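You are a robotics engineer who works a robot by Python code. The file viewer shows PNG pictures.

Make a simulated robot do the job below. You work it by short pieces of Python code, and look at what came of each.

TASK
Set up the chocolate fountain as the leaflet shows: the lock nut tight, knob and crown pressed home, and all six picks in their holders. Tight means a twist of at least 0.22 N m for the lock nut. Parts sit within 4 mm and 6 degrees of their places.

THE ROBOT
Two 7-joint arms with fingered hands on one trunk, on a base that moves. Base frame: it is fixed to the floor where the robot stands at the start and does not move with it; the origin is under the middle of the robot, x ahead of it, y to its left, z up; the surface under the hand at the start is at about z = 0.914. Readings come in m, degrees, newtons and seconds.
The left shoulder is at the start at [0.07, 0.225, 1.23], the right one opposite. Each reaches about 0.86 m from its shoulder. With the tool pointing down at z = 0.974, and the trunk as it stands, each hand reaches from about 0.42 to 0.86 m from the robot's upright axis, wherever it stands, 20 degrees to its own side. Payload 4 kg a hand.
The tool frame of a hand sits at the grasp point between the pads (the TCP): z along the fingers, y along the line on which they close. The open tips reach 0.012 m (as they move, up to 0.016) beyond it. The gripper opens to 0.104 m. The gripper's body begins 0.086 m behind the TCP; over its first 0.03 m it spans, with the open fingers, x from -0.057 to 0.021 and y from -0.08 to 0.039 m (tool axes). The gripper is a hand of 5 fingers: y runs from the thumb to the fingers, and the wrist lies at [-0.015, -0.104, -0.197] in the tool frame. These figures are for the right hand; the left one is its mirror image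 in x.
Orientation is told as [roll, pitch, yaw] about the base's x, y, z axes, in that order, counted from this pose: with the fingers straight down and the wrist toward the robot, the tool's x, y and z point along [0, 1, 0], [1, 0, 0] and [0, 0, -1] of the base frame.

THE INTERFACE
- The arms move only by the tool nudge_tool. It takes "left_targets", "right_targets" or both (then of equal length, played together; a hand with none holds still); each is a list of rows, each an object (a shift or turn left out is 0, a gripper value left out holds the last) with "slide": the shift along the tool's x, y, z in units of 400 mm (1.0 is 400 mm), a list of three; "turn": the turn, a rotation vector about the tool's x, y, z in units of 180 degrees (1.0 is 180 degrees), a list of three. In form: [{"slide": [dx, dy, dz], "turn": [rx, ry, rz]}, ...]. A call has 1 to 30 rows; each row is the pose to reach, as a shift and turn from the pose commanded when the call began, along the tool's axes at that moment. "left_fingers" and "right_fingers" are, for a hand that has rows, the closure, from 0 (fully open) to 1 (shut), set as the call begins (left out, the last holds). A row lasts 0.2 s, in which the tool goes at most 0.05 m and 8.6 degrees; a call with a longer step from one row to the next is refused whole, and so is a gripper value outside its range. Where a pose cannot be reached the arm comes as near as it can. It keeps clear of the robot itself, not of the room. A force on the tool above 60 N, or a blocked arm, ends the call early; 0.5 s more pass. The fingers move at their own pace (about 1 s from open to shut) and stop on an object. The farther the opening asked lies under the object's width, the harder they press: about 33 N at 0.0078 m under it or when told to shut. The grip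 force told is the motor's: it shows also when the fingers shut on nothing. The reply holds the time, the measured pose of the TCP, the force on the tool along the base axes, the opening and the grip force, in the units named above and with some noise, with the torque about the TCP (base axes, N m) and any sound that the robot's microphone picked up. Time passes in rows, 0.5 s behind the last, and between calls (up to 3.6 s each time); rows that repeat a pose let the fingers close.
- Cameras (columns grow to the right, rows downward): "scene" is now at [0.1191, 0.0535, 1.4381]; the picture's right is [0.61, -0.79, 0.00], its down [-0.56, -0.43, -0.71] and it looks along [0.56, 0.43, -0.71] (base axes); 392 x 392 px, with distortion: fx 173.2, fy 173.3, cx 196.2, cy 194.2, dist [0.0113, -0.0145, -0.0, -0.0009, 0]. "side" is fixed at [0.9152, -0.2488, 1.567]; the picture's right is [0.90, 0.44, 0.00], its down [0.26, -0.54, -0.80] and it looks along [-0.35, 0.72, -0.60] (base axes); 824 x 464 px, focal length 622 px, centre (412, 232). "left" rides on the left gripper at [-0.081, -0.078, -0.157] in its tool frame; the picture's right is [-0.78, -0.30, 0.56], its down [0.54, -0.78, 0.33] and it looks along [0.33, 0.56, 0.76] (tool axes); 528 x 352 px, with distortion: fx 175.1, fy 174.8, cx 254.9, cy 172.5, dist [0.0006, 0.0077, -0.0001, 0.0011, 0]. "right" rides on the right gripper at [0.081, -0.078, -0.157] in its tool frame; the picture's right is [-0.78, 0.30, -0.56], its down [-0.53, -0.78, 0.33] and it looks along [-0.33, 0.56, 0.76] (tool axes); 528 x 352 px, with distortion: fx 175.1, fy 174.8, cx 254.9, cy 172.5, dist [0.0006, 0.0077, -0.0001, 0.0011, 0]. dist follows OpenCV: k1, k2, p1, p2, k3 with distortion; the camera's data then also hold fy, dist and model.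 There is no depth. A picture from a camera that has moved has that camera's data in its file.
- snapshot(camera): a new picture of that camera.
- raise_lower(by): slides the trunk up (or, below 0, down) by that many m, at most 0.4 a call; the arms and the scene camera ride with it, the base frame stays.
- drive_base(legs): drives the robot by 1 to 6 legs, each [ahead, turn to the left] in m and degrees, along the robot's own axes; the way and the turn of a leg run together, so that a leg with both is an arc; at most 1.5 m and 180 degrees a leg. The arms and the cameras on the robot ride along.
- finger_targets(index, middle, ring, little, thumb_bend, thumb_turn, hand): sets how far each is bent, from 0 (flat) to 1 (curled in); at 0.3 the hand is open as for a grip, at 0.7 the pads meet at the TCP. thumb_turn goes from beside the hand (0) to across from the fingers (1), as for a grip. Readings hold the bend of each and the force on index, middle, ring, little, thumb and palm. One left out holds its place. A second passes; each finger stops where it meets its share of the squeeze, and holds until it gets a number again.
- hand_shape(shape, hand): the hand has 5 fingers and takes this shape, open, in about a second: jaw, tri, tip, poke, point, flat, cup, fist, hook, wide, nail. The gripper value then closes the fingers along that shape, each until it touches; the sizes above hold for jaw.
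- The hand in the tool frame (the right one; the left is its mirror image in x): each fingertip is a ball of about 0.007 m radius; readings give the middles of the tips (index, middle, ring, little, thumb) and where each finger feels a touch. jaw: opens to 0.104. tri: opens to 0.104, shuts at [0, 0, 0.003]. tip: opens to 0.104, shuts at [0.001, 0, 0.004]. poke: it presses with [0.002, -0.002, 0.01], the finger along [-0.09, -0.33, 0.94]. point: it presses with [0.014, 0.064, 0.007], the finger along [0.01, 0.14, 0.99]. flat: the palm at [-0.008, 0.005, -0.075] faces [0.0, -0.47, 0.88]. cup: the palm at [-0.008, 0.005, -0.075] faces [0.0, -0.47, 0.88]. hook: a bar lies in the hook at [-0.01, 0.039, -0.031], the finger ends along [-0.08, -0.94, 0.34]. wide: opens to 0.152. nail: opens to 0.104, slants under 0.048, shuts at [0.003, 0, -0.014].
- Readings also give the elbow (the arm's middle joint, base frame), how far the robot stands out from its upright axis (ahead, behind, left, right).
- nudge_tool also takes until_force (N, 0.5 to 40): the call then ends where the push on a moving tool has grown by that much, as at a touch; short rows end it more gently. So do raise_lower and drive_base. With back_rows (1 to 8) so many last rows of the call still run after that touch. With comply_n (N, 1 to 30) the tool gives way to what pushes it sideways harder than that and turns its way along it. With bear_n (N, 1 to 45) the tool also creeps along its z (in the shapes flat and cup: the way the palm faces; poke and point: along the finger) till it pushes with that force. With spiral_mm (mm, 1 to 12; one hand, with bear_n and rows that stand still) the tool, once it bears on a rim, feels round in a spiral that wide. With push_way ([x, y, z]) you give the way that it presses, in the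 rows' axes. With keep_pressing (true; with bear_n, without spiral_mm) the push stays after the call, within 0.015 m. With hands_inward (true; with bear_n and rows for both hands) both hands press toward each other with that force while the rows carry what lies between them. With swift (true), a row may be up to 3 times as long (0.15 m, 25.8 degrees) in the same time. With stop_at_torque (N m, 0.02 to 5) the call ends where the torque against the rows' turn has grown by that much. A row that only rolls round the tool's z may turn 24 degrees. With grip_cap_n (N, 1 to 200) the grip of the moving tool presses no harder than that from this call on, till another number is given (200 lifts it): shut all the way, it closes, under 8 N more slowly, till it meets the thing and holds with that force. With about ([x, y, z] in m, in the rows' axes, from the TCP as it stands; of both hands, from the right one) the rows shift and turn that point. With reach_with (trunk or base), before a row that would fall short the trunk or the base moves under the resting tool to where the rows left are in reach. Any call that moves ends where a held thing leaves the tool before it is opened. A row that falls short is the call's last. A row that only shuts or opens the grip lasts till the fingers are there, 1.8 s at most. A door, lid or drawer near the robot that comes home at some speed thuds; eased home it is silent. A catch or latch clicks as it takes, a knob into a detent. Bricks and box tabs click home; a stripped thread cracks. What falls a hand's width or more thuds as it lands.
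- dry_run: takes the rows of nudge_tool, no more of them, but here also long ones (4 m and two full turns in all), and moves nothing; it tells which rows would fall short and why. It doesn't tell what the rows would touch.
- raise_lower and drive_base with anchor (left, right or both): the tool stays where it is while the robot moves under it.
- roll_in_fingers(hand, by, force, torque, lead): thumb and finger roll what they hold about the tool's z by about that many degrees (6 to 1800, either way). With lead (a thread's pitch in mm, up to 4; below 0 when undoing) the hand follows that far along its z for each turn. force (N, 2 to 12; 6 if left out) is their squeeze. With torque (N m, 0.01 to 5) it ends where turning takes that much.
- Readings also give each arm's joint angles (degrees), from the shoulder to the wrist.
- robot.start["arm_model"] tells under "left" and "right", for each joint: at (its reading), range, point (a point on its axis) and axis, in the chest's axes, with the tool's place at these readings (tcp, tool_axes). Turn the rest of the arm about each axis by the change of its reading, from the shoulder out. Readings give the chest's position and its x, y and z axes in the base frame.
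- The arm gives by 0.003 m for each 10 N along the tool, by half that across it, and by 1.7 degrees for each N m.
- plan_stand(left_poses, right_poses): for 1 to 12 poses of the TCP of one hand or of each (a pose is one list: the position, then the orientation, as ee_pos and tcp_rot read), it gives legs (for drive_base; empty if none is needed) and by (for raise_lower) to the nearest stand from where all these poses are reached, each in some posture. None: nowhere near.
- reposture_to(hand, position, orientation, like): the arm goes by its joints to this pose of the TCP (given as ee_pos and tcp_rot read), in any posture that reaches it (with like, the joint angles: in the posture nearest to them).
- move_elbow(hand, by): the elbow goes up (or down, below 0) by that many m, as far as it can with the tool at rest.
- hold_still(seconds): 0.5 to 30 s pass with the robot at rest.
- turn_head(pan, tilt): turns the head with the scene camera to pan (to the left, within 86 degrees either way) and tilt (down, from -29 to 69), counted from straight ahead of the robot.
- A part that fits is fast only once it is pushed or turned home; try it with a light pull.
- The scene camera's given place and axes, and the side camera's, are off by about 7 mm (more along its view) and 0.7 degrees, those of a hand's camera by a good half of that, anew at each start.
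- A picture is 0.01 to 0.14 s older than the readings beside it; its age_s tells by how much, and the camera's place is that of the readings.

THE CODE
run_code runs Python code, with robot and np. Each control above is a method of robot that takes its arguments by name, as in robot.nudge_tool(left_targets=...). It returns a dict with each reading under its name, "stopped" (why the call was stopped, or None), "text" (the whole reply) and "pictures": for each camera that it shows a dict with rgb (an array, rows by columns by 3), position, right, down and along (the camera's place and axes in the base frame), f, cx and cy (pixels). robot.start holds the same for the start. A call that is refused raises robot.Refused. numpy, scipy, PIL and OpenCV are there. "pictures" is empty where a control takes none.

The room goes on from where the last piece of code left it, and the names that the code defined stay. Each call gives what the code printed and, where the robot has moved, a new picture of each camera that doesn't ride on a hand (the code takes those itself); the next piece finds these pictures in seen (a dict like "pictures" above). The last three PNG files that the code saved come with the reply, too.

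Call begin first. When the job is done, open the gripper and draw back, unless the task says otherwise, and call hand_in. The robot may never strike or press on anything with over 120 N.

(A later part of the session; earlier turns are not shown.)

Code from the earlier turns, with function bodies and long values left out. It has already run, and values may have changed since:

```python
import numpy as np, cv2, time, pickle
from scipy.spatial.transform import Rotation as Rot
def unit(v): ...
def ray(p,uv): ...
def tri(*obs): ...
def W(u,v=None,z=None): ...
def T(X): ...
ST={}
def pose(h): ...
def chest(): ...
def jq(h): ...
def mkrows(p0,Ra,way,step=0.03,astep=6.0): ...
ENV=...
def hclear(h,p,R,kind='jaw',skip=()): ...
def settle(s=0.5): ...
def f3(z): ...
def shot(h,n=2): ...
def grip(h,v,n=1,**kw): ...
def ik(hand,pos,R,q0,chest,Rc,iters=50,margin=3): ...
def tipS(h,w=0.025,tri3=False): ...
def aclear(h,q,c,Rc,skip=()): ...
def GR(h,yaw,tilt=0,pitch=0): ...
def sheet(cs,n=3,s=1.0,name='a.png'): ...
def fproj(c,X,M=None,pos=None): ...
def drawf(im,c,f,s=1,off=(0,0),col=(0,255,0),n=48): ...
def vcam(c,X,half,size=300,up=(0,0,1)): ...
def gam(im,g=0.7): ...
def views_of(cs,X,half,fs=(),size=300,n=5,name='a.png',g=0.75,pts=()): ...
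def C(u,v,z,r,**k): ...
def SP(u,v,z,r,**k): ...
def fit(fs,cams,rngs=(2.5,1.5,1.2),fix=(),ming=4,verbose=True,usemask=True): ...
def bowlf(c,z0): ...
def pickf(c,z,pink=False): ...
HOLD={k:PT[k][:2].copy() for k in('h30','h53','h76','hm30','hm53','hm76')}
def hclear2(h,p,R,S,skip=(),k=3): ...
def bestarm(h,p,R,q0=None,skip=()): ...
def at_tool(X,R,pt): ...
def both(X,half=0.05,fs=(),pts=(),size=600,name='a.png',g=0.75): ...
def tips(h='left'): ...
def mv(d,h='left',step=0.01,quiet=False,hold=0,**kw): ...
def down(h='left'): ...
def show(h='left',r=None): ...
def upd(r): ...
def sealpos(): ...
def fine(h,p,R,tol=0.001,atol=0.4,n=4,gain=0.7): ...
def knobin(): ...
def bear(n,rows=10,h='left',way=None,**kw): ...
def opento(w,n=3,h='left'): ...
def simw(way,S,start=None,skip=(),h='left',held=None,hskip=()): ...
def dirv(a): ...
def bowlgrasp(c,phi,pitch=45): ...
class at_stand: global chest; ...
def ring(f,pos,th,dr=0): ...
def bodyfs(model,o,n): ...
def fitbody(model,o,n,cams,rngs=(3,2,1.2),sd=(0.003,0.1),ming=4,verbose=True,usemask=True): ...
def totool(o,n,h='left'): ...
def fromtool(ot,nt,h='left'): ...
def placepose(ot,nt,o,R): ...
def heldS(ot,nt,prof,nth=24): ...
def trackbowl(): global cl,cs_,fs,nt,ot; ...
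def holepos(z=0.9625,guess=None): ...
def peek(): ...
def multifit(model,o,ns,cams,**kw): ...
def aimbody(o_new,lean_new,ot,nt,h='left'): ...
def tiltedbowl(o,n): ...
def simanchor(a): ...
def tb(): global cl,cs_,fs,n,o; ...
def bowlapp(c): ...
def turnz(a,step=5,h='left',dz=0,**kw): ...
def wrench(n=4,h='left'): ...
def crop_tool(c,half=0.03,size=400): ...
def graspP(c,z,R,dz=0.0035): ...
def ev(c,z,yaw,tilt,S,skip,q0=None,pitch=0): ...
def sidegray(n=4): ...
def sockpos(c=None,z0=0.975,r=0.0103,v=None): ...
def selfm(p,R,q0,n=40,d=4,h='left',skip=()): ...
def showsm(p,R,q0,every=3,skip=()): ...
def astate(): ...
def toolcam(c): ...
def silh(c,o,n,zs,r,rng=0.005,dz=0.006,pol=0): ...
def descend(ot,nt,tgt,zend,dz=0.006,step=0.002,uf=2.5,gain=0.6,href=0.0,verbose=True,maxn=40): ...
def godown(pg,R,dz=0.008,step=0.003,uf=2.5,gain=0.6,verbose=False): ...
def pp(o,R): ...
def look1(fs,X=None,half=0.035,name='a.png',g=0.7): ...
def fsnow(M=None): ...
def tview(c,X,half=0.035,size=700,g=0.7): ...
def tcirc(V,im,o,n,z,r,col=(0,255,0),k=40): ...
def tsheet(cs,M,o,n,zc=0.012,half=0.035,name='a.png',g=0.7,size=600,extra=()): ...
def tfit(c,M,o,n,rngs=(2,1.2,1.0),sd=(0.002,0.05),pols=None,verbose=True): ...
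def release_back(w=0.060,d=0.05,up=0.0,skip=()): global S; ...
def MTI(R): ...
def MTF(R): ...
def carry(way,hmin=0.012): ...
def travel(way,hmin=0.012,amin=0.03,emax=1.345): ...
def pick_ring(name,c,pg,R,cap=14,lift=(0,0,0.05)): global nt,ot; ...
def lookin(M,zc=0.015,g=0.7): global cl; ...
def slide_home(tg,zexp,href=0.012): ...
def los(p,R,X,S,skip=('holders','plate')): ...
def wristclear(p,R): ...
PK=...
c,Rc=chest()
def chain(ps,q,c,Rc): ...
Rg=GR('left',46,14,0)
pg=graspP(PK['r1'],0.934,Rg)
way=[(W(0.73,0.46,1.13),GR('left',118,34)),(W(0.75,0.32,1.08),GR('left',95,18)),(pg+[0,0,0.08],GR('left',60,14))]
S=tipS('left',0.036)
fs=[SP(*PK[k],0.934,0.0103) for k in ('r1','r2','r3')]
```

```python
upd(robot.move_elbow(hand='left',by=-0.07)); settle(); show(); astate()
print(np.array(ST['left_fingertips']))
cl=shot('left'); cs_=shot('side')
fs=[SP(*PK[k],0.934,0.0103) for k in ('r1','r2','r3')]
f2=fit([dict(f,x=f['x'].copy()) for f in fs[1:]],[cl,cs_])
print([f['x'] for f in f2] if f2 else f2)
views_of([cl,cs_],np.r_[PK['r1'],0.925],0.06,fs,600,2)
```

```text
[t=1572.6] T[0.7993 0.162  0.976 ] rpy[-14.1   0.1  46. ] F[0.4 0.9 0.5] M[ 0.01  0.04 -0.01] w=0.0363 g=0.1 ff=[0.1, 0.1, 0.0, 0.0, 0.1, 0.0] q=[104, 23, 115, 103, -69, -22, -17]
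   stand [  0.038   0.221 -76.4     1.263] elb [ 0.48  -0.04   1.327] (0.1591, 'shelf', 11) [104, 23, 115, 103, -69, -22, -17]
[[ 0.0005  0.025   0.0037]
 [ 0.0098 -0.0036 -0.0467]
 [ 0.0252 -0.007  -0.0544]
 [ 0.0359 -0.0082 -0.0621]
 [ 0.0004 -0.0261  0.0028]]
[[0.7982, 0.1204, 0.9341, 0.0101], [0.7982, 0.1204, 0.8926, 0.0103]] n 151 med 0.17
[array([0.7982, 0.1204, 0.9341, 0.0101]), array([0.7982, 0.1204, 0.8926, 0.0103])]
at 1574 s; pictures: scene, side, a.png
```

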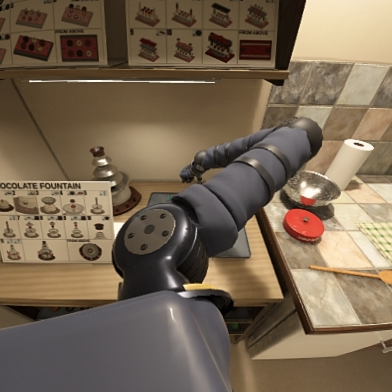

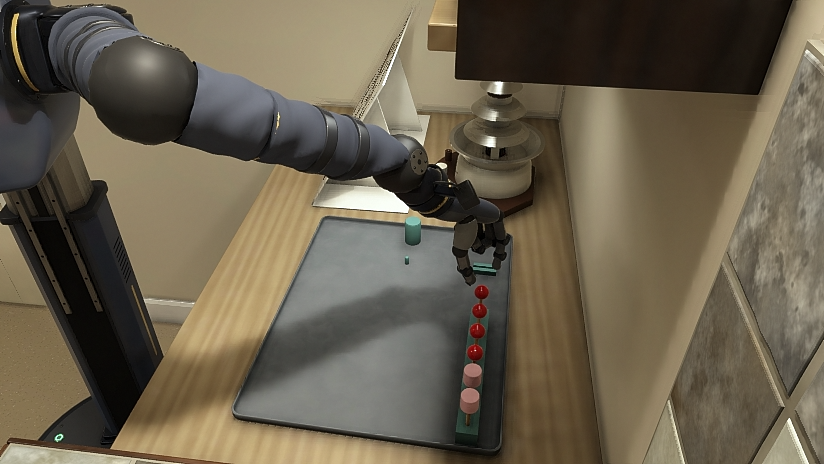

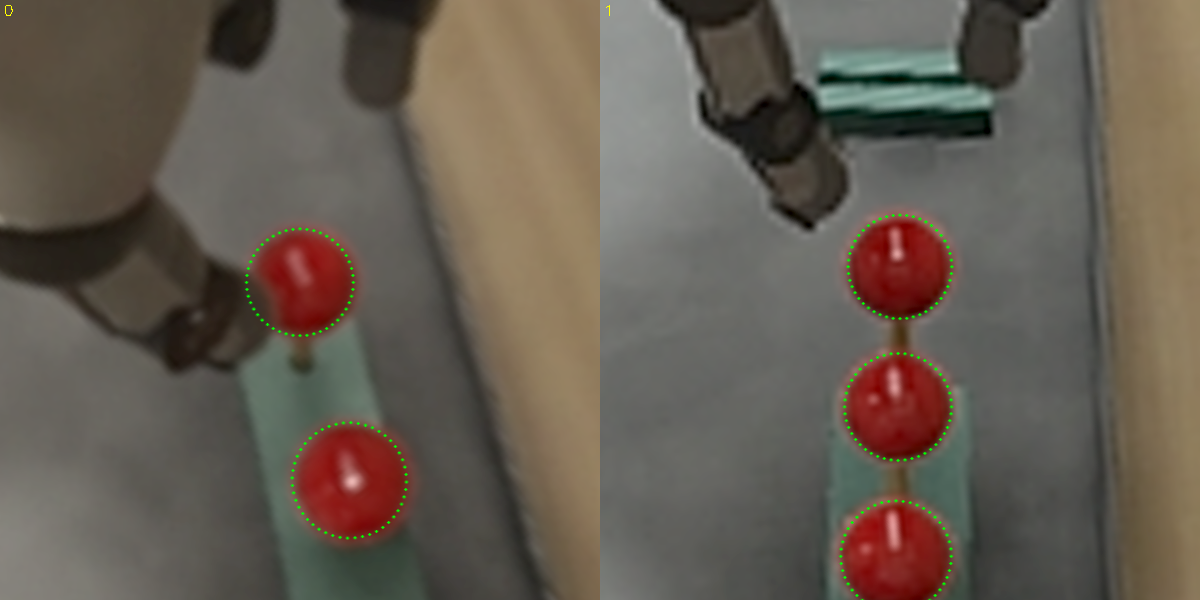

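```python
def mid_tool():
    t=np.array(ST['left_fingertips']); return (t[0]+t[4])/2
def rel_head(c,X):
    """head centre in the tool frame"""
    return c['tR'].T@(W(X)-c['tp'])
r=godown(pg,Rg,dz=0.01,step=0.004,verbose=True); settle(); show()
X=np.r_[PK['r1'],0.934]
cl,cs_=both(X,0.04,[SP(*X,0.0103)],pts=tips()[[0,4]])
print(rel_head(cl,X),mid_tool())
```

```text
e [ -0.2  -0.7 -38.5] F [-0.1 -1.2 -0.4] [0.1, 0.1, 0.0, 0.1, 0.0, 0.0]
  e [ -0.3   1.  -28.6] F [ 0.3  0.3 -0.3] [0.0, 0.1, 0.1, 0.0, 0.1, 0.0]
  e [ -0.7  -0.3 -19.2] F [-0.1 -0.3  0.3] [0.0, 0.0, 0.0, 0.0, 0.0, 0.1]
  e [-0.1 -1.  -9.2] F [ 0.8  0.5 -0.4] [0.1, 0.0, 0.0, 0.1, 0.1, 0.0]
  e [1.  0.  1.2] F [ 0.2 -0.1 -0.1] [0.0, 0.0, 0.0, 0.0, 0.0, 0.1]
  end err [1.  0.  1.2]
[t=1581.2] T[0.7981 0.1614 0.9363] rpy[-14.1   0.1  46. ] F[ 0.1 -1.1 -0.3] M[ 0.06  0.03 -0.02] w=0.0363 g=0.0 ff=[0.0, 0.1, 0.0, 0.1, 0.0, 0.1] q=[97, 24, 119, 101, -61, -23, -19]
[-0.0009  0.0007  0.0026] [ 0.0004 -0.0006  0.0033]
at 1582 s; pictures: scene, side, a.png
```

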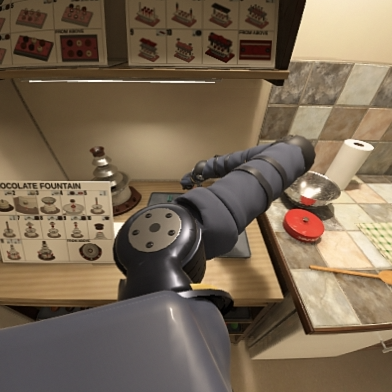

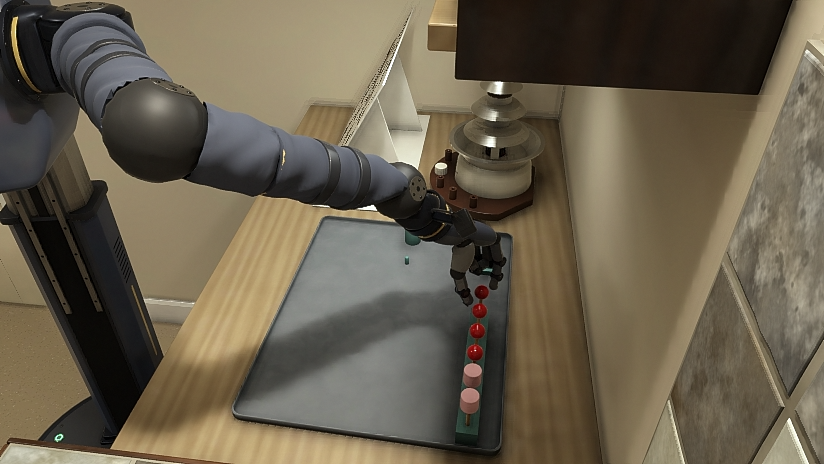

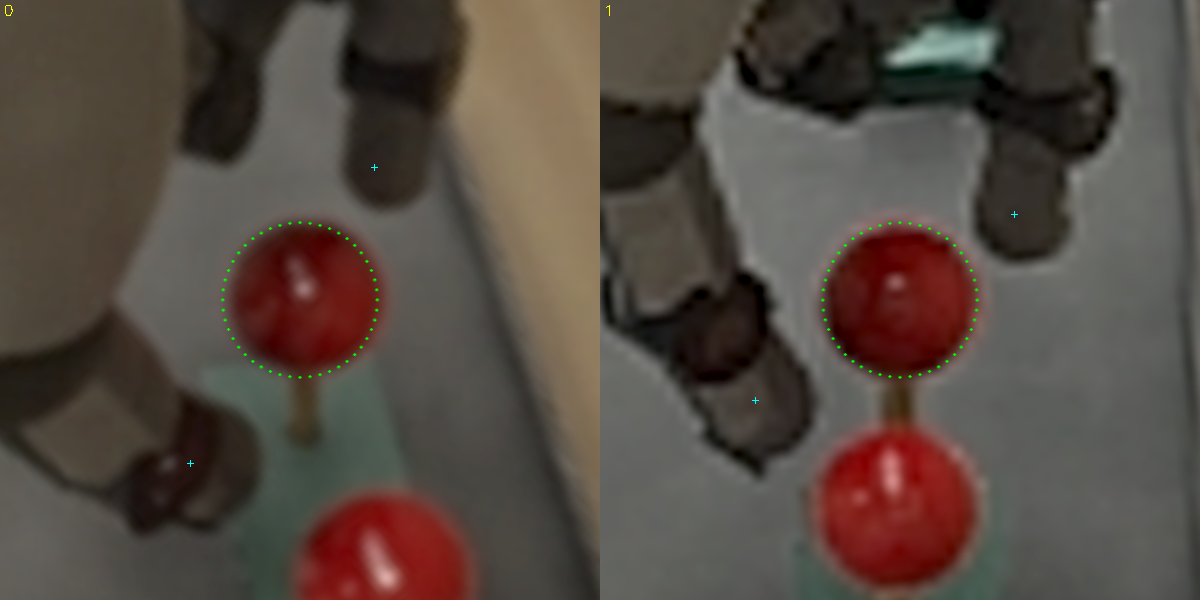

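```python
grip('left',0.76,2,grip_cap_n=7); grip('left',1.0,6,grip_cap_n=7); settle(); show()
print(np.array(ST['left_fingertips'])[[0,4]]); print([ (k,ST[k]) for k in ST if 'touch' in k and 'left' in k])
cl,cs_=both(X,0.04,[SP(*X,0.0103)],pts=tips()[[0,4]])
print(rel_head(cl,X),mid_tool())
```

```text
[t=1585.9] T[0.798  0.1613 0.9363] rpy[-14.1   0.1  46. ] F[ 0.  -0.9  0.1] M[-0.03 -0.01  0.02] w=0.0128 g=7.0 ff=[7.0, 0.1, 0.1, 0.1, 7.2, 0.1] q=[97, 24, 119, 101, -61, -23, -19]
   >> ['left_touch: [[-0.0007, 0.0093, 0.0035], -, -, -, [-0.0005, -0.0118, 0.0054]]']
[[-0.0012  0.0139  0.0048]
 [ 0.0004 -0.017   0.0034]]
[('left_touch', [[-0.0007, 0.0093, 0.0035], None, None, None, [-0.0005, -0.0118, 0.0054]])]
[-0.001   0.0008  0.0026] [-0.0009 -0.0014  0.0038]
at 1587 s; pictures: scene, side, a.png
```

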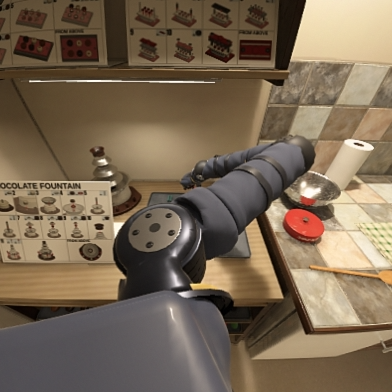

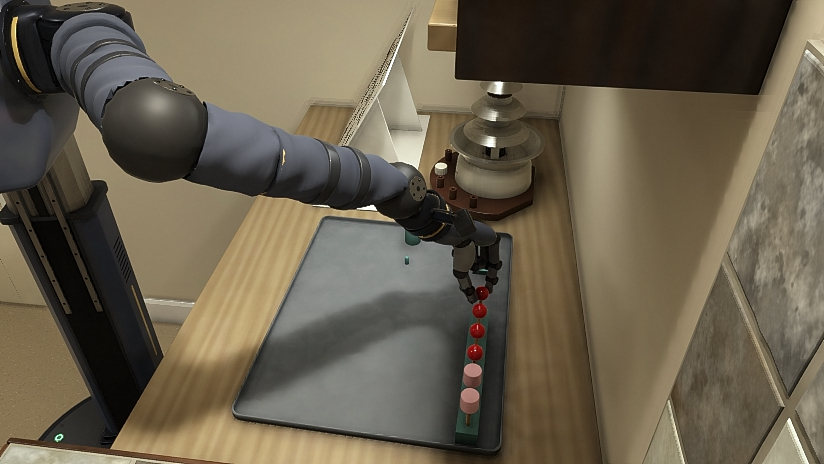

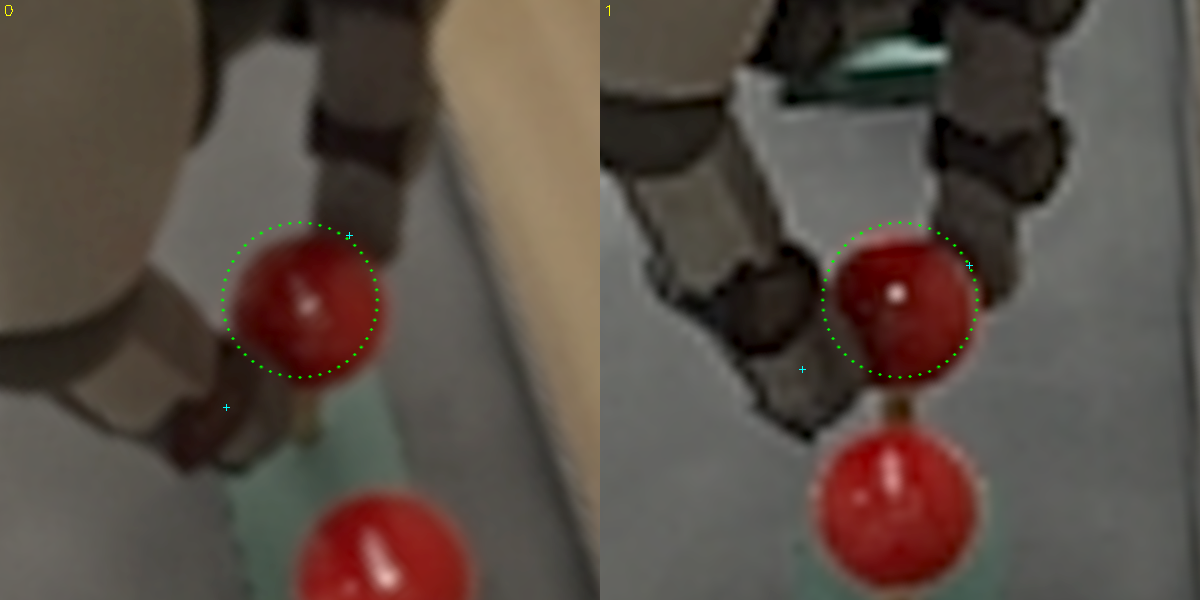

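```python
ENV.pop('r1',None)
mv([0,0,0.012],step=0.003,until_force=4); mv([0,0,0.02],step=0.004,until_force=4); mv([0,0,0.04],step=0.008)
settle(); show()
p,R=pose('left'); X=T(p+R@np.array([-0.001,-0.001,0.0035]))
cl,cs_=both(X-[0,0,0.03],0.06,[SP(*X,0.0103)],pts=[X-[0,0,d] for d in (0.05,0.06,0.07)])
```

```text
[t=1588.1] T[0.7975 0.1603 0.9477] rpy[-14.1   0.1  46. ] F[ 1.3 -0.1 -1.4] M[-0.    0.02 -0.02] w=0.0125 g=6.8 ff=[7.0, 0.0, 0.0, 0.0, 6.9, 0.0] q=[99, 23, 118, 102, -63, -23, -18]
   >> ['left_touch: [[-0.0001, 0.0099, 0.0038], -, -, -, [0.0001, -0.0117, 0.0056]]']
[t=1589.4] T[0.7987 0.1615 0.9699] rpy[-14.1   0.1  45.9] F[-0.6  0.1  0.7] M[ 0.   -0.02  0.03] w=0.0124 g=7.1 ff=[7.0, 0.0, 0.0, 0.0, 6.8, 0.0] q=[102, 23, 116, 103, -67, -23, -17]
   >> ['left_touch: [[-0.0009, 0.009, 0.0039], -, -, -, [-0.0008, -0.0116, 0.0048]]']
[t=1590.8] T[0.7986 0.1617 1.0068] rpy[-14.1   0.1  46. ] F[-0.5 -0.2  0.1] M[ 0.02  0.02 -0.02] w=0.0124 g=6.9 ff=[6.9, 0.0, 0.1, 0.0, 6.8, 0.0] q=[108, 22, 111, 105, -77, -23, -12]
   >> ['left_touch: [[-0.001, 0.0094, 0.0035], -, -, -, [0.0002, -0.0124, 0.0053]]']
[t=1591.3] T[0.7986 0.1617 1.0065] rpy[-14.1   0.1  45.9] F[-0.3 -0.1  0.1] M[ 0.01  0.04 -0.01] w=0.0124 g=7.0 ff=[6.9, 0.0, 0.0, 0.0, 6.7, 0.0] q=[108, 22, 111, 105, -77, -23, -12]
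   >> ['left_touch: [[-0.0006, 0.0091, 0.0035], -, -, -, [0.0002, -0.0119, 0.0051]]']
at 1592 s; pictures: scene, side, a.png
```

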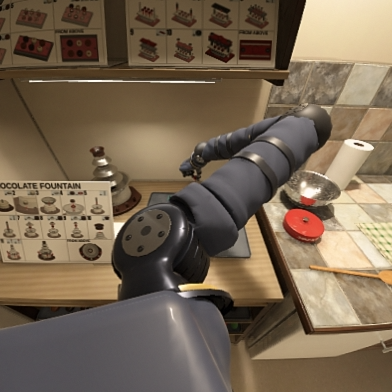

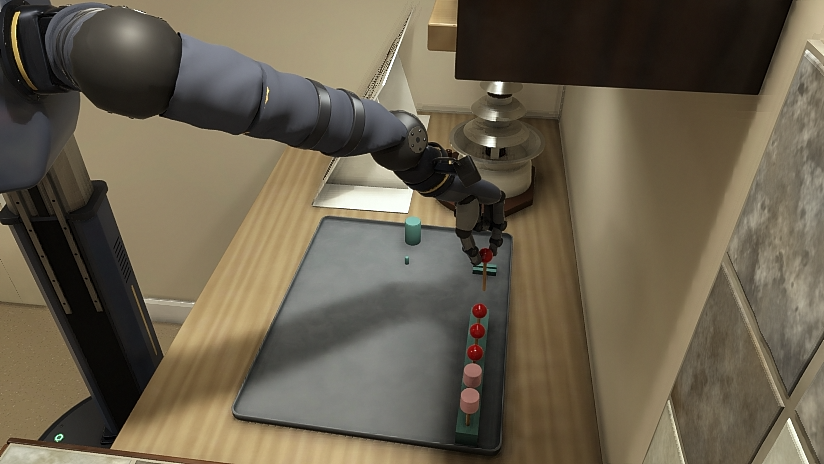

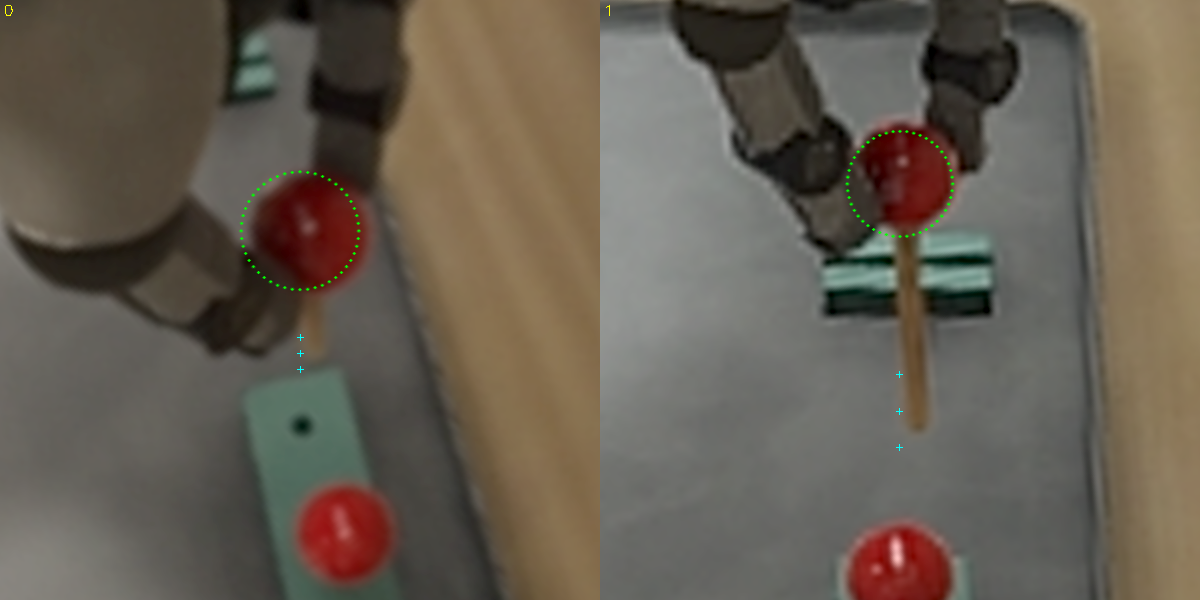

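```python
obs=[(cl,'left'),(cs_,'side')]; cs_['tp'],cs_['tR']=cl['tp'],cl['tR']
ot=np.array([-0.001,-0.001,0.004]); nt=Rg.T@np.array([0,0,1.])
PROF=[(0.002,-0.068),(0.002,-0.05),(0.002,-0.03),(0.0113,0),(0.0113,0.01),(0.0113,-0.01)]
HS=heldS(ot,nt,PROF,8); S=tipS('left',0.018)
def pshot():
    cl=shot('left'); cs=shot('side'); P=[pose('left')]
    for i in range(2): settle(); P.append(pose('left'))
    p=np.mean([x[0] for x in P]+[cl['tp']],0); R=Rot.from_matrix([x[1] for x in P]+[cl['tR']]).mean().as_matrix()
    cs['tp'],cs['tR']=p,R
    tc=toolcam(cl); cl.update(position=p+R@tc['position'],right=R@tc['right'],down=R@tc['down'],along=R@tc['along'],tp=p,tR=R)
    return cl,cs
cA=pshot()
carry([(W(0.76,0.27,1.02),GR('left',85,14)),(W(0.75,0.36,1.02),GR('left',120,14))])
cB=pshot()
def pviews(cams,half=0.045,size=450,name='a.png',zc=-0.035,mark=True):
    ims=[]; Vs=[]
    for c in cams:
        o=c['tp']+c['tR']@ot; n=c['tR']@nt; V=vcam(c,o+n*zc,half,size); im=gam(V['rgb'],0.75); Vs.append(V)
        if mark:
            drawf(im,V,SP(*T(o),0.0103))
            for z in np.arange(-LP,-0.012,0.005):
                a=fproj(V,o+n*z); cv2.circle(im,(int(a[0]*16),int(a[1]*16)),14,(0,255,255),-1,cv2.LINE_AA,4)
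        ims.append(im)
    sheet(ims,min(len(ims),4 if size<=400 else 2),1,name); return Vs
LP=0.067
Vs=pviews(cA+cB,size=500,mark=False)
```

```text
[0.76 0.27 1.02] hand (0.0646, 'r2', 57) arm (0.1394, 'shelf') obj (0.0363, 'r2') err 0.0 [96, 23, 102, 104, -109, -38, 50] min|q6| 20
[0.75 0.36 1.02] hand (0.111, 'plug', 28) arm (0.1343, 'shelf') obj (0.0717, 'plug') err 0.0 [85, 37, 98, 90, -120, -62, 85] min|q6| 41
   stand [  0.038   0.221 -76.4     1.26 ] elb [ 0.48  -0.047  1.288] (0.1432, 'shelf', 15) [96, 22, 101, 105, -110, -39, 50]
   stand [  0.038   0.221 -76.4     1.265] elb [0.539 0.013 1.236] (0.1359, 'shelf', 14) [84, 37, 99, 89, -120, -63, 85]
[t=1600.5] T[0.751  0.3577 1.0185] rpy[-14.1  -0.2 120. ] F[ 0.   0.4 -0.4] M[0.01 0.01 0.01] w=0.0124 g=6.6 ff=[6.9, 0.0, 0.1, 0.0, 6.8, 0.1] q=[84, 37, 99, 89, -120, -63, 85]
   >> ['left_touch: [[-0.001, 0.0087, 0.0039], -, -, -, [0.0, -0.0124, 0.0051]]']
at 1602 s; pictures: scene, side, a.png
```

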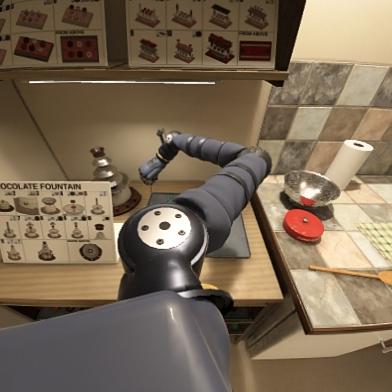

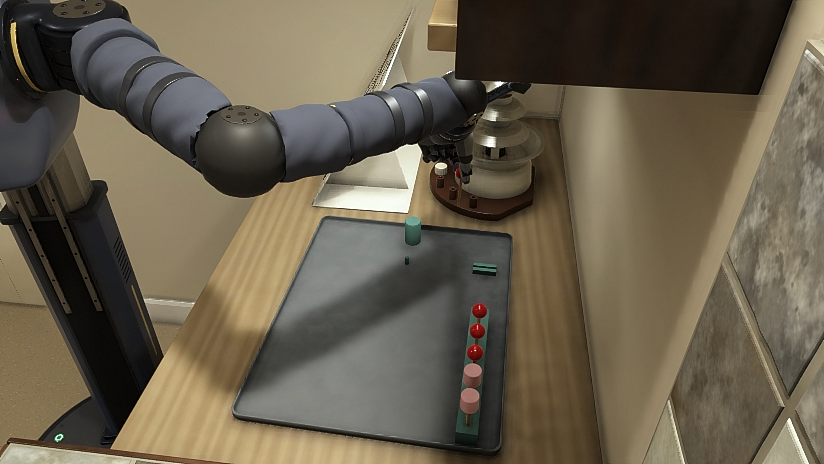

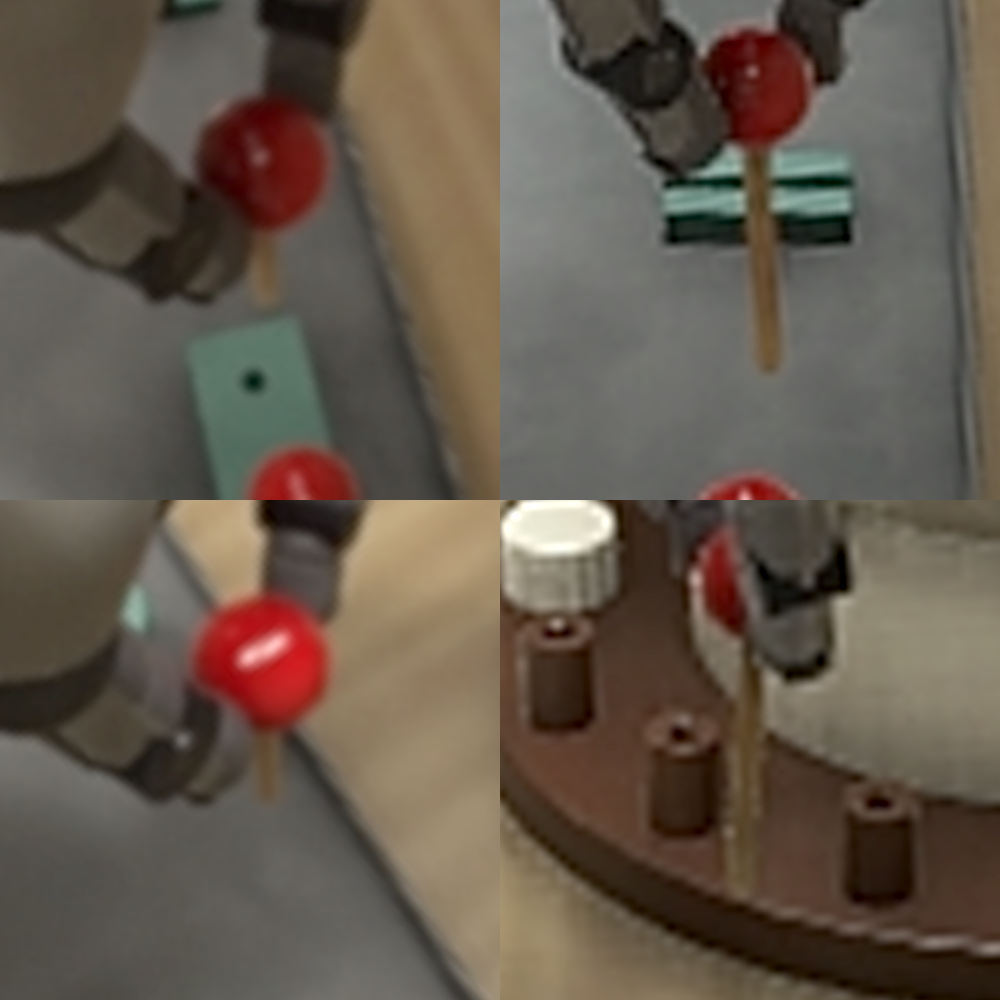

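```python
def tri_tool(cams,Vs,uvs,w=None):
    A=np.zeros((3,3)); b=np.zeros(3); rs=[]
    for i,(c,V,uv) in enumerate(zip(cams,Vs,uvs)):
        if uv is None: continue
        o,d=ray(V,uv); o=c['tR'].T@(o-c['tp']); d=c['tR'].T@d; M=np.eye(3)-np.outer(d,d); ww=1 if w is None else w[i]; A+=ww*M; b+=ww*M@o; rs.append((o,M))
    X=np.linalg.solve(A,b); return X,np.array([np.linalg.norm(M@(X-o)) for o,M in rs])
cams=cA+cB
H,rh=tri_tool(cams,Vs,[(262,162),(255,88),(262,161),(255,82)]); Tp,rt=tri_tool(cams,Vs,[(265,303),(268,372),(267,302),(240,397)])
print(H,rh,Tp,rt,np.linalg.norm(H-Tp)); n2=unit(H-Tp); print(n2,nt,np.degrees(np.arccos(n2@nt)))
ot,nt,LP=H,n2,float(np.linalg.norm(H-Tp))
Vs=pviews(cams,size=500)
```

```text
[-0.0027 -0.0007  0.0033] [0.0007 0.0016 0.0007 0.001 ] [0.015  0.0034 0.0715] [0.0007 0.0015 0.0008 0.001 ] 0.07059062580942654
[-0.251  -0.059  -0.9662] [-0.2419  0.     -0.9703] 3.4306682099347108
at 1602 s; pictures: a.png
```

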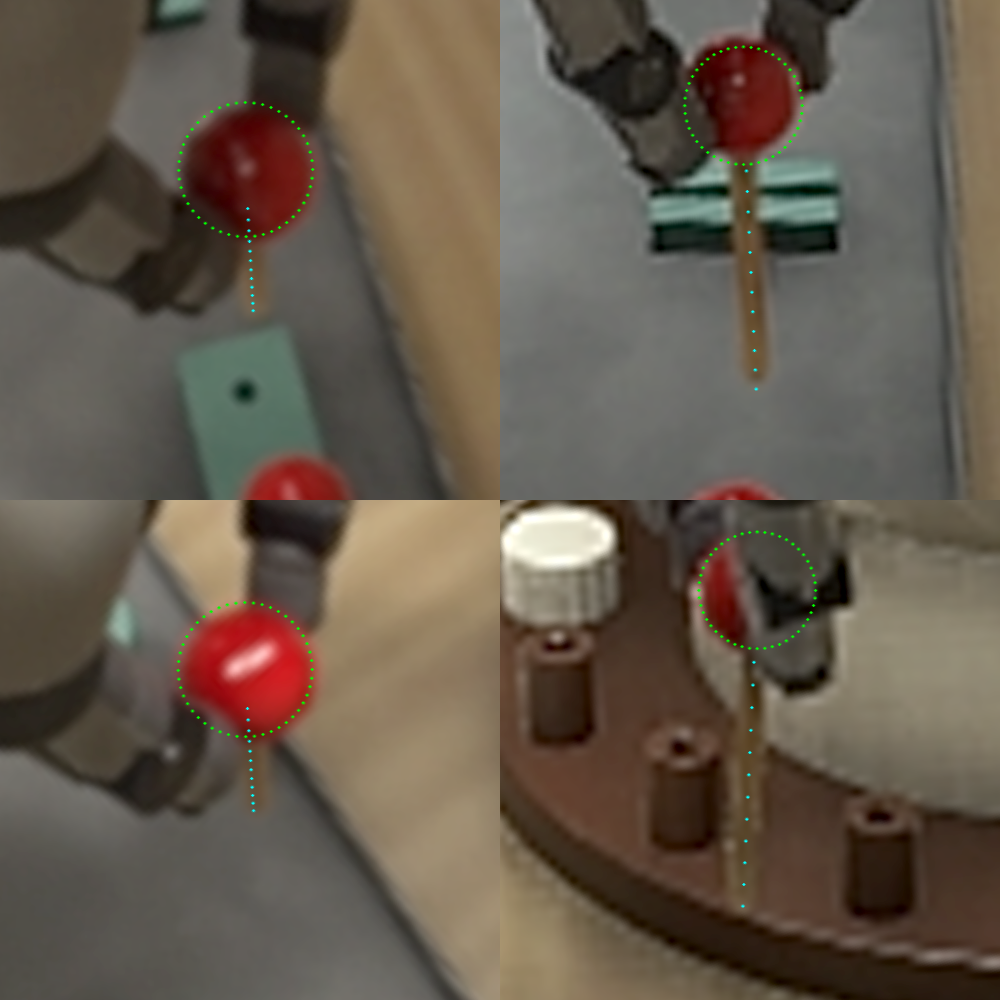

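```python
PROF=[(0.002,-LP+0.001),(0.002,-0.055),(0.002,-0.04),(0.002,-0.025),(0.0103,0),(0.007,0.007),(0.007,-0.007)]
HS=heldS(ot,nt,PROF,12)
Rh=GR('left',114,14); tg=HOLD['h30']
way=[pp([0.715,0.44,1.01],Rh),pp(np.r_[tg,1.0],Rh),pp(np.r_[tg,0.898+LP+0.012],Rh)]
st=simw(way,S,held=HS)
_=simw([pp(np.r_[tg,0.9466],Rh)],S,start=st,held=HS,hskip=('holders','plate'))
```

```text
[0.711 0.439 1.012] hand (0.0354, 'leaflet', 43) arm (0.1234, 'leaflet') obj (0.0574, 'holders') err 0.0 [92, 45, 100, 100, -110, -47, 60] min|q6| 47
[0.704 0.524 1.002] hand (0.0309, 'leaflet', 2) arm (0.0657, 'leaflet') obj (0.0161, 'bowl') err 0.0002 [93, 59, 101, 94, -106, -43, 52] min|q6| 43
[0.704 0.524 0.983] hand (0.0183, 'bowl', 28) arm (0.0534, 'leaflet') obj (0.0115, 'holders') err 0.0002 [92, 59, 105, 93, -107, -40, 53] min|q6| 40
[0.704 0.524 0.949] hand (0.0154, 'bowl', 28) arm (0.0387, 'leaflet') obj (0.0079, 'bowl') err 0.0 [89, 61, 112, 91, -108, -35, 56] min|q6| 35
at 1602 s; pictures: none, as the robot has not moved
```

```python
upd(robot.move_elbow(hand='left',by=0.05)); astate()
carry(way[:2])
def hviews(hn,half=0.03,size=600,name='a.png',mark=True,zc=0.905):
    cams=pshot(); ims=[]; Vs=[]; h=HOLD[hn]
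    for c in cams:
        o=c['tp']+c['tR']@ot; n=c['tR']@nt; V=vcam(c,W(h[0],h[1],zc),half,size); im=gam(V['rgb'],0.65); Vs.append(V)
        if mark:
            drawf(im,V,C(h[0],h[1],0.898,0.0075),n=16)
            for z in np.arange(-LP,-0.012,0.01):
                a=fproj(V,o+n*z); cv2.circle(im,(int(a[0]*16),int(a[1]*16)),14,(0,255,255),-1,cv2.LINE_AA,4)
        ims.append(im)
    sheet(ims,2,1,name); o,n=T(o),T(n); print('head',o.round(4),'tip',(o-n*LP).round(4),'n',n.round(3),'holder',h); return cams,Vs
r=descend(ot,nt,tg,0.898+LP+0.010,dz=0.008,step=0.004,href=-LP,verbose=False); show()
cams,Vs=hviews('h30')
```

```text
stand [  0.038   0.221 -76.4     1.268] elb [0.539 0.019 1.283] (0.1168, 'shelf', 12) [95, 38, 102, 89, -132, -55, 91]
[0.711 0.439 1.012] hand (0.0354, 'leaflet', 43) arm (0.1042, 'shelf') obj (0.0574, 'holders') err 0.0 [107, 47, 99, 100, -125, -36, 69] min|q6| 36
[0.704 0.524 1.002] hand (0.0309, 'leaflet', 2) arm (0.0658, 'leaflet') obj (0.0161, 'bowl') err 0.0 [112, 60, 95, 94, -122, -33, 59] min|q6| 33
   stand [  0.038   0.221 -76.4     1.264] elb [0.564 0.073 1.329] (0.1034, 'shelf', 8) [109, 48, 98, 100, -125, -36, 68]
   stand [  0.038   0.221 -76.4     1.269] elb [0.591 0.144 1.32 ] (0.0681, 'leaflet', 17) [112, 60, 95, 94, -121, -32, 59]
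[t=1608.2] T[0.7045 0.5224 1.0031] rpy[-14.6   3.3 113.7] F[-0.1  0.6 -0.6] M[-0.01  0.01 -0.02] w=0.0127 g=6.5 ff=[6.9, 0.0, 0.0, 0.0, 7.0, 0.0] q=[112, 60, 95, 94, -121, -32, 59]
   >> ['left_touch: [[-0.001, 0.0104, 0.0031], -, -, -, [0.0004, -0.0107, 0.0038]]']
[t=1613.0] T[0.705  0.5232 0.9805] rpy[-14.6   3.2 113.7] F[-0.2 -0.2 -0.3] M[ 0.    0.01 -0.01] w=0.0137 g=7.3 ff=[7.5, 0.0, 0.0, 0.1, 7.8, 0.0] q=[110, 62, 100, 93, -122, -30, 61]
   >> ['left_touch: [[-0.0016, 0.0094, 0.0028], -, -, -, [-0.0009, -0.0116, 0.0047]]']
head [0.7085 0.5237 0.9781] tip [0.7085 0.5239 0.9075] n [ 0.001 -0.003  1.   ] holder [0.7078 0.5246]
at 1615 s; pictures: scene, side, a.png
```

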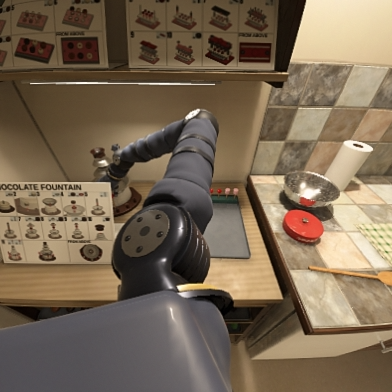

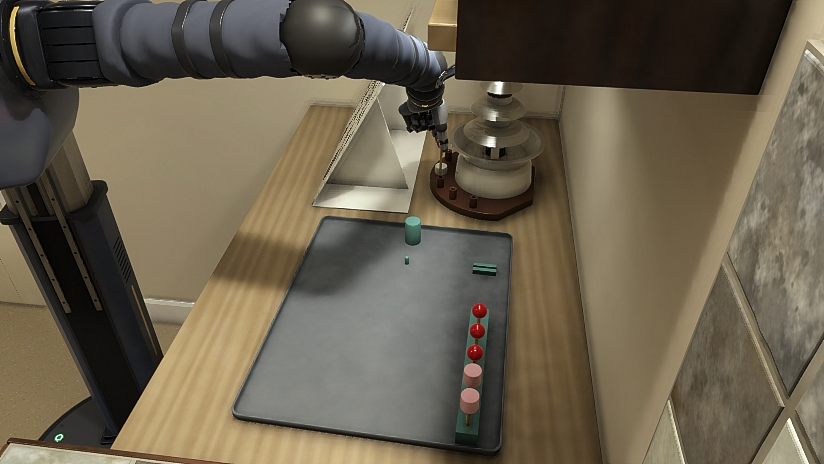

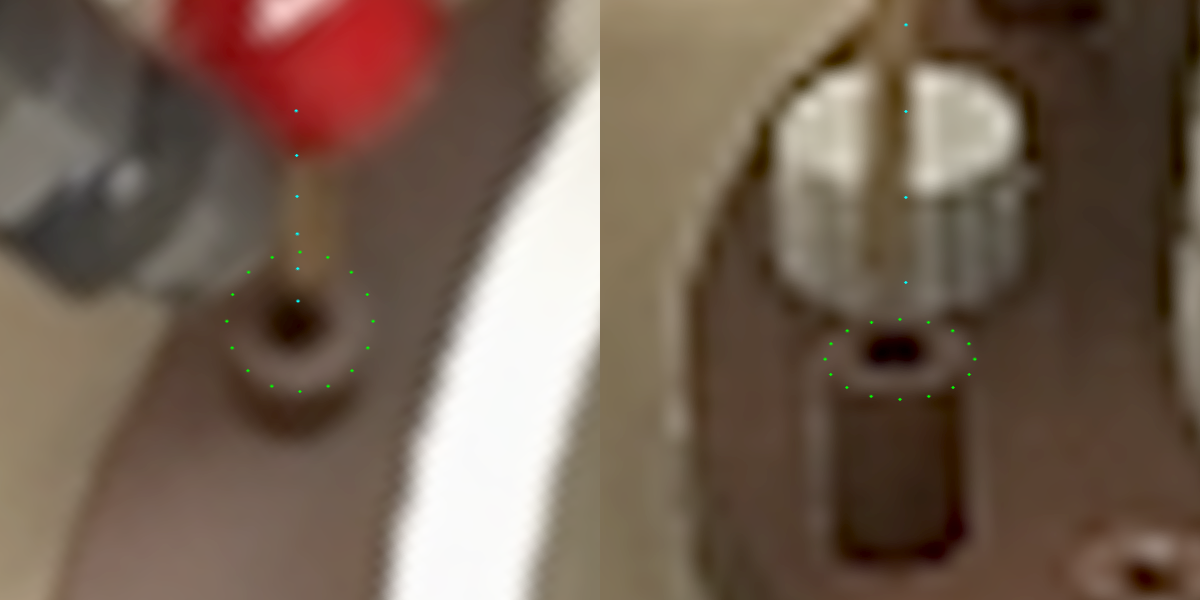

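```python
def grid(im,step=50):
    h,w=im.shape[:2]
    for x in range(0,w,step):
        for y in range(0,h,step): cv2.circle(im,(x,y),1,(0,255,255) if (x%100==0 and y%100==0) else (0,140,140),-1)
    return im
def hv2(cams,hn,half=0.045,size=700,zc=0.925,name='a.png',g=0.6):
    h=HOLD[hn]; Vs=[vcam(c,W(h[0],h[1],zc),half,size) for c in cams]
    sheet([grid(gam(V['rgb'],g)) for V in Vs],2,1,name); return Vs
Vs=hv2(cams,'h30')
print([T(V['right']).round(2) for V in Vs],[T(V['along']).round(2) for V in Vs])
```

```text
[array([0.6, 0.8, 0. ]), array([1.  , 0.07, 0.  ])] [array([-0.27,  0.2 , -0.94]), array([-0.06,  0.85, -0.52])]
at 1615 s; pictures: a.png
```

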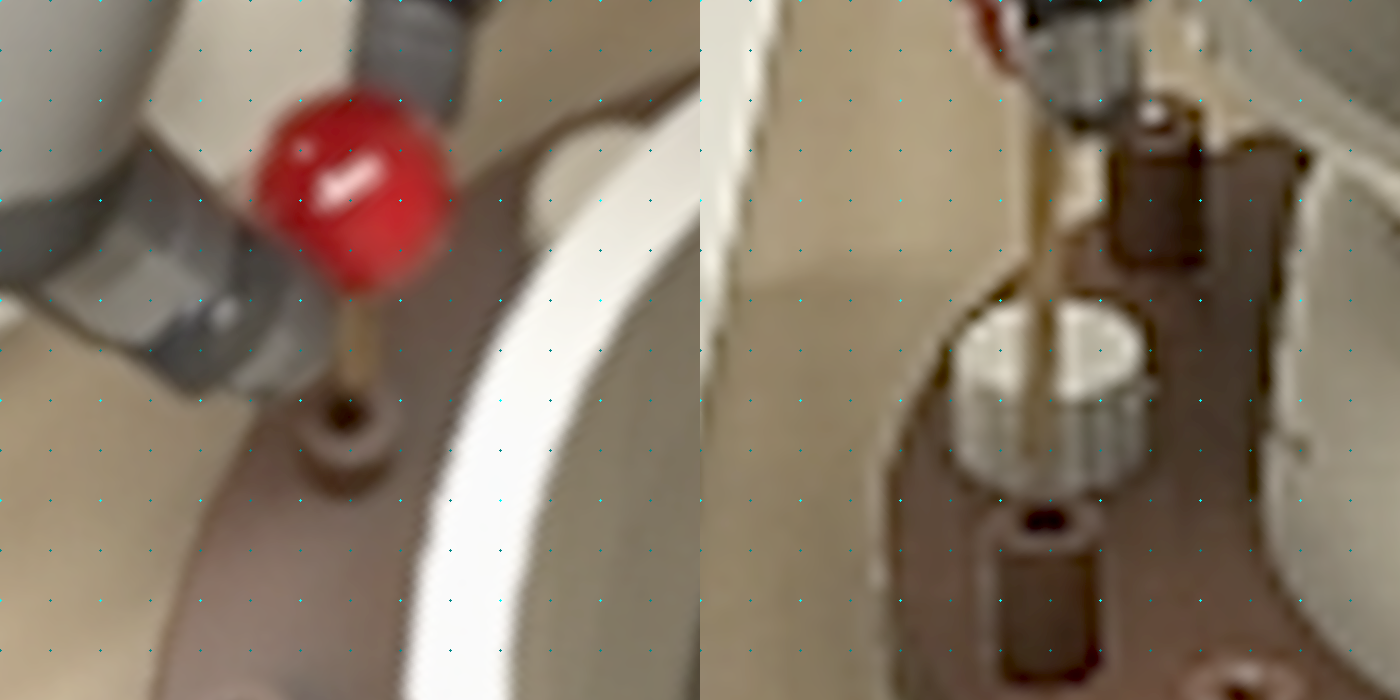

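```python
def relerr(Vs,tip,hole):
    a,ra=tri(*zip(Vs,tip)); b,rb=tri(*zip(Vs,hole)); print('tip',T(a).round(4),ra.round(4),'hole',T(b).round(4),rb.round(4),'diff',(T(a-b)*1000).round(1)); return T(a),T(b)
a,b=relerr(Vs,[(358,392),(336,462)],[(344,413),(345,520)])
Hh,_=tri(( Vs[0],(354,192)),(Vs[1],(345,-2))); print('head',T(Hh).round(4),unit(T(Hh)-a).round(3),np.linalg.norm(T(Hh)-a))
e=a-b
mv([-e[0]*0.9,-e[1]*0.9,-0.004],step=0.002,until_force=2.5,quiet=True)
cams=pshot(); Vs=hv2(cams,'h30',0.03,700,0.91); o,n=fromtool(ot,nt); print(o-n*LP)
```

```text
tip [0.7071 0.5259 0.9067] [0.0012 0.0012] hole [0.7075 0.5237 0.8995] [0.0002 0.0002] diff [-0.4  2.2  7.2]
head [0.708  0.5246 0.9764] [ 0.013 -0.019  1.   ] 0.06970841878509414
[0.7077 0.5226 0.9029]
at 1618 s; pictures: scene, side, a.png
```

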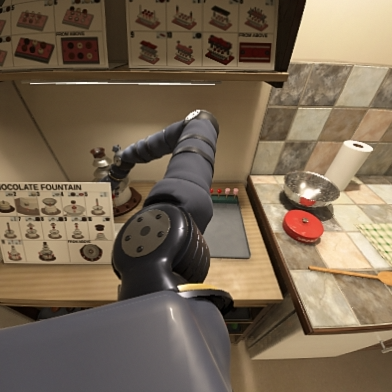

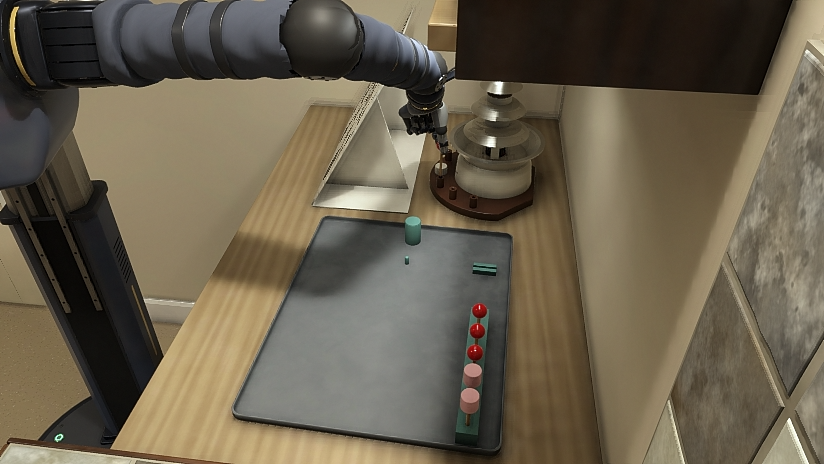

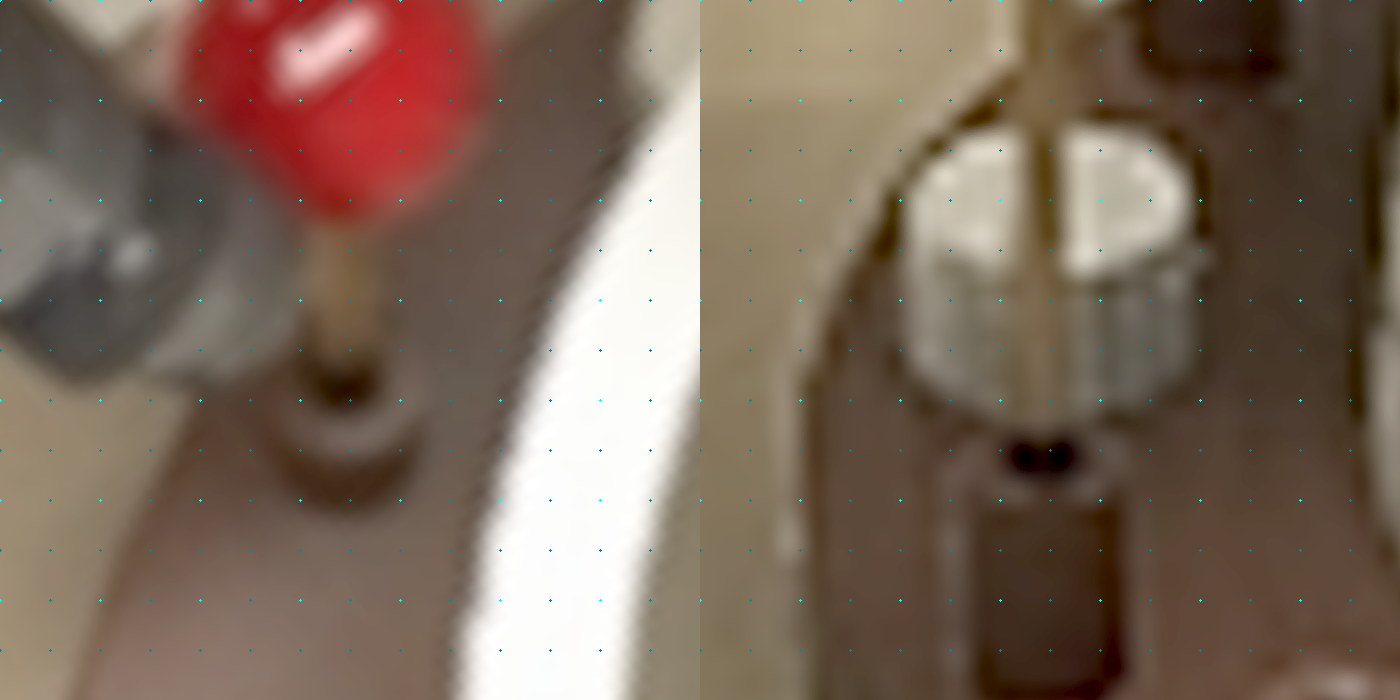

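```python
r=mv([0,0,-0.009],step=0.0015,until_force=2.3); o,n=fromtool(ot,nt); print(o-n*LP)
cams=pshot(); Vs=hv2(cams,'h30',0.03,700,0.91); show()
```

```text
[t=1619.4] T[0.7036 0.5212 0.9679] rpy[-14.6   3.3 113.7] F[ 0.6 -0.2  0.7] M[-0.01  0.   -0.05] w=0.0128 g=6.9 ff=[6.9, 0.0, 0.0, 0.1, 7.4, 0.0] q=[109, 62, 102, 92, -122, -28, 62]
   >> ['left_touch: [[-0.0016, 0.0097, 0.0036], -, -, -, [-0.0006, -0.0123, 0.0043]]']
[0.7071 0.5219 0.8949]
[t=1621.5] T[0.7036 0.5212 0.9682] rpy[-14.7   3.3 113.7] F[ 0.6 -0.1  0.2] M[-0.04 -0.02 -0.03] w=0.0129 g=7.3 ff=[6.9, 0.0, 0.0, 0.0, 7.5, 0.0] q=[109, 62, 102, 92, -122, -28, 62]
   >> ['left_touch: [[-0.0008, 0.0099, 0.0032], -, -, -, [0.0002, -0.0117, 0.0041]]']
at 1621 s; pictures: scene, side, a.png
```

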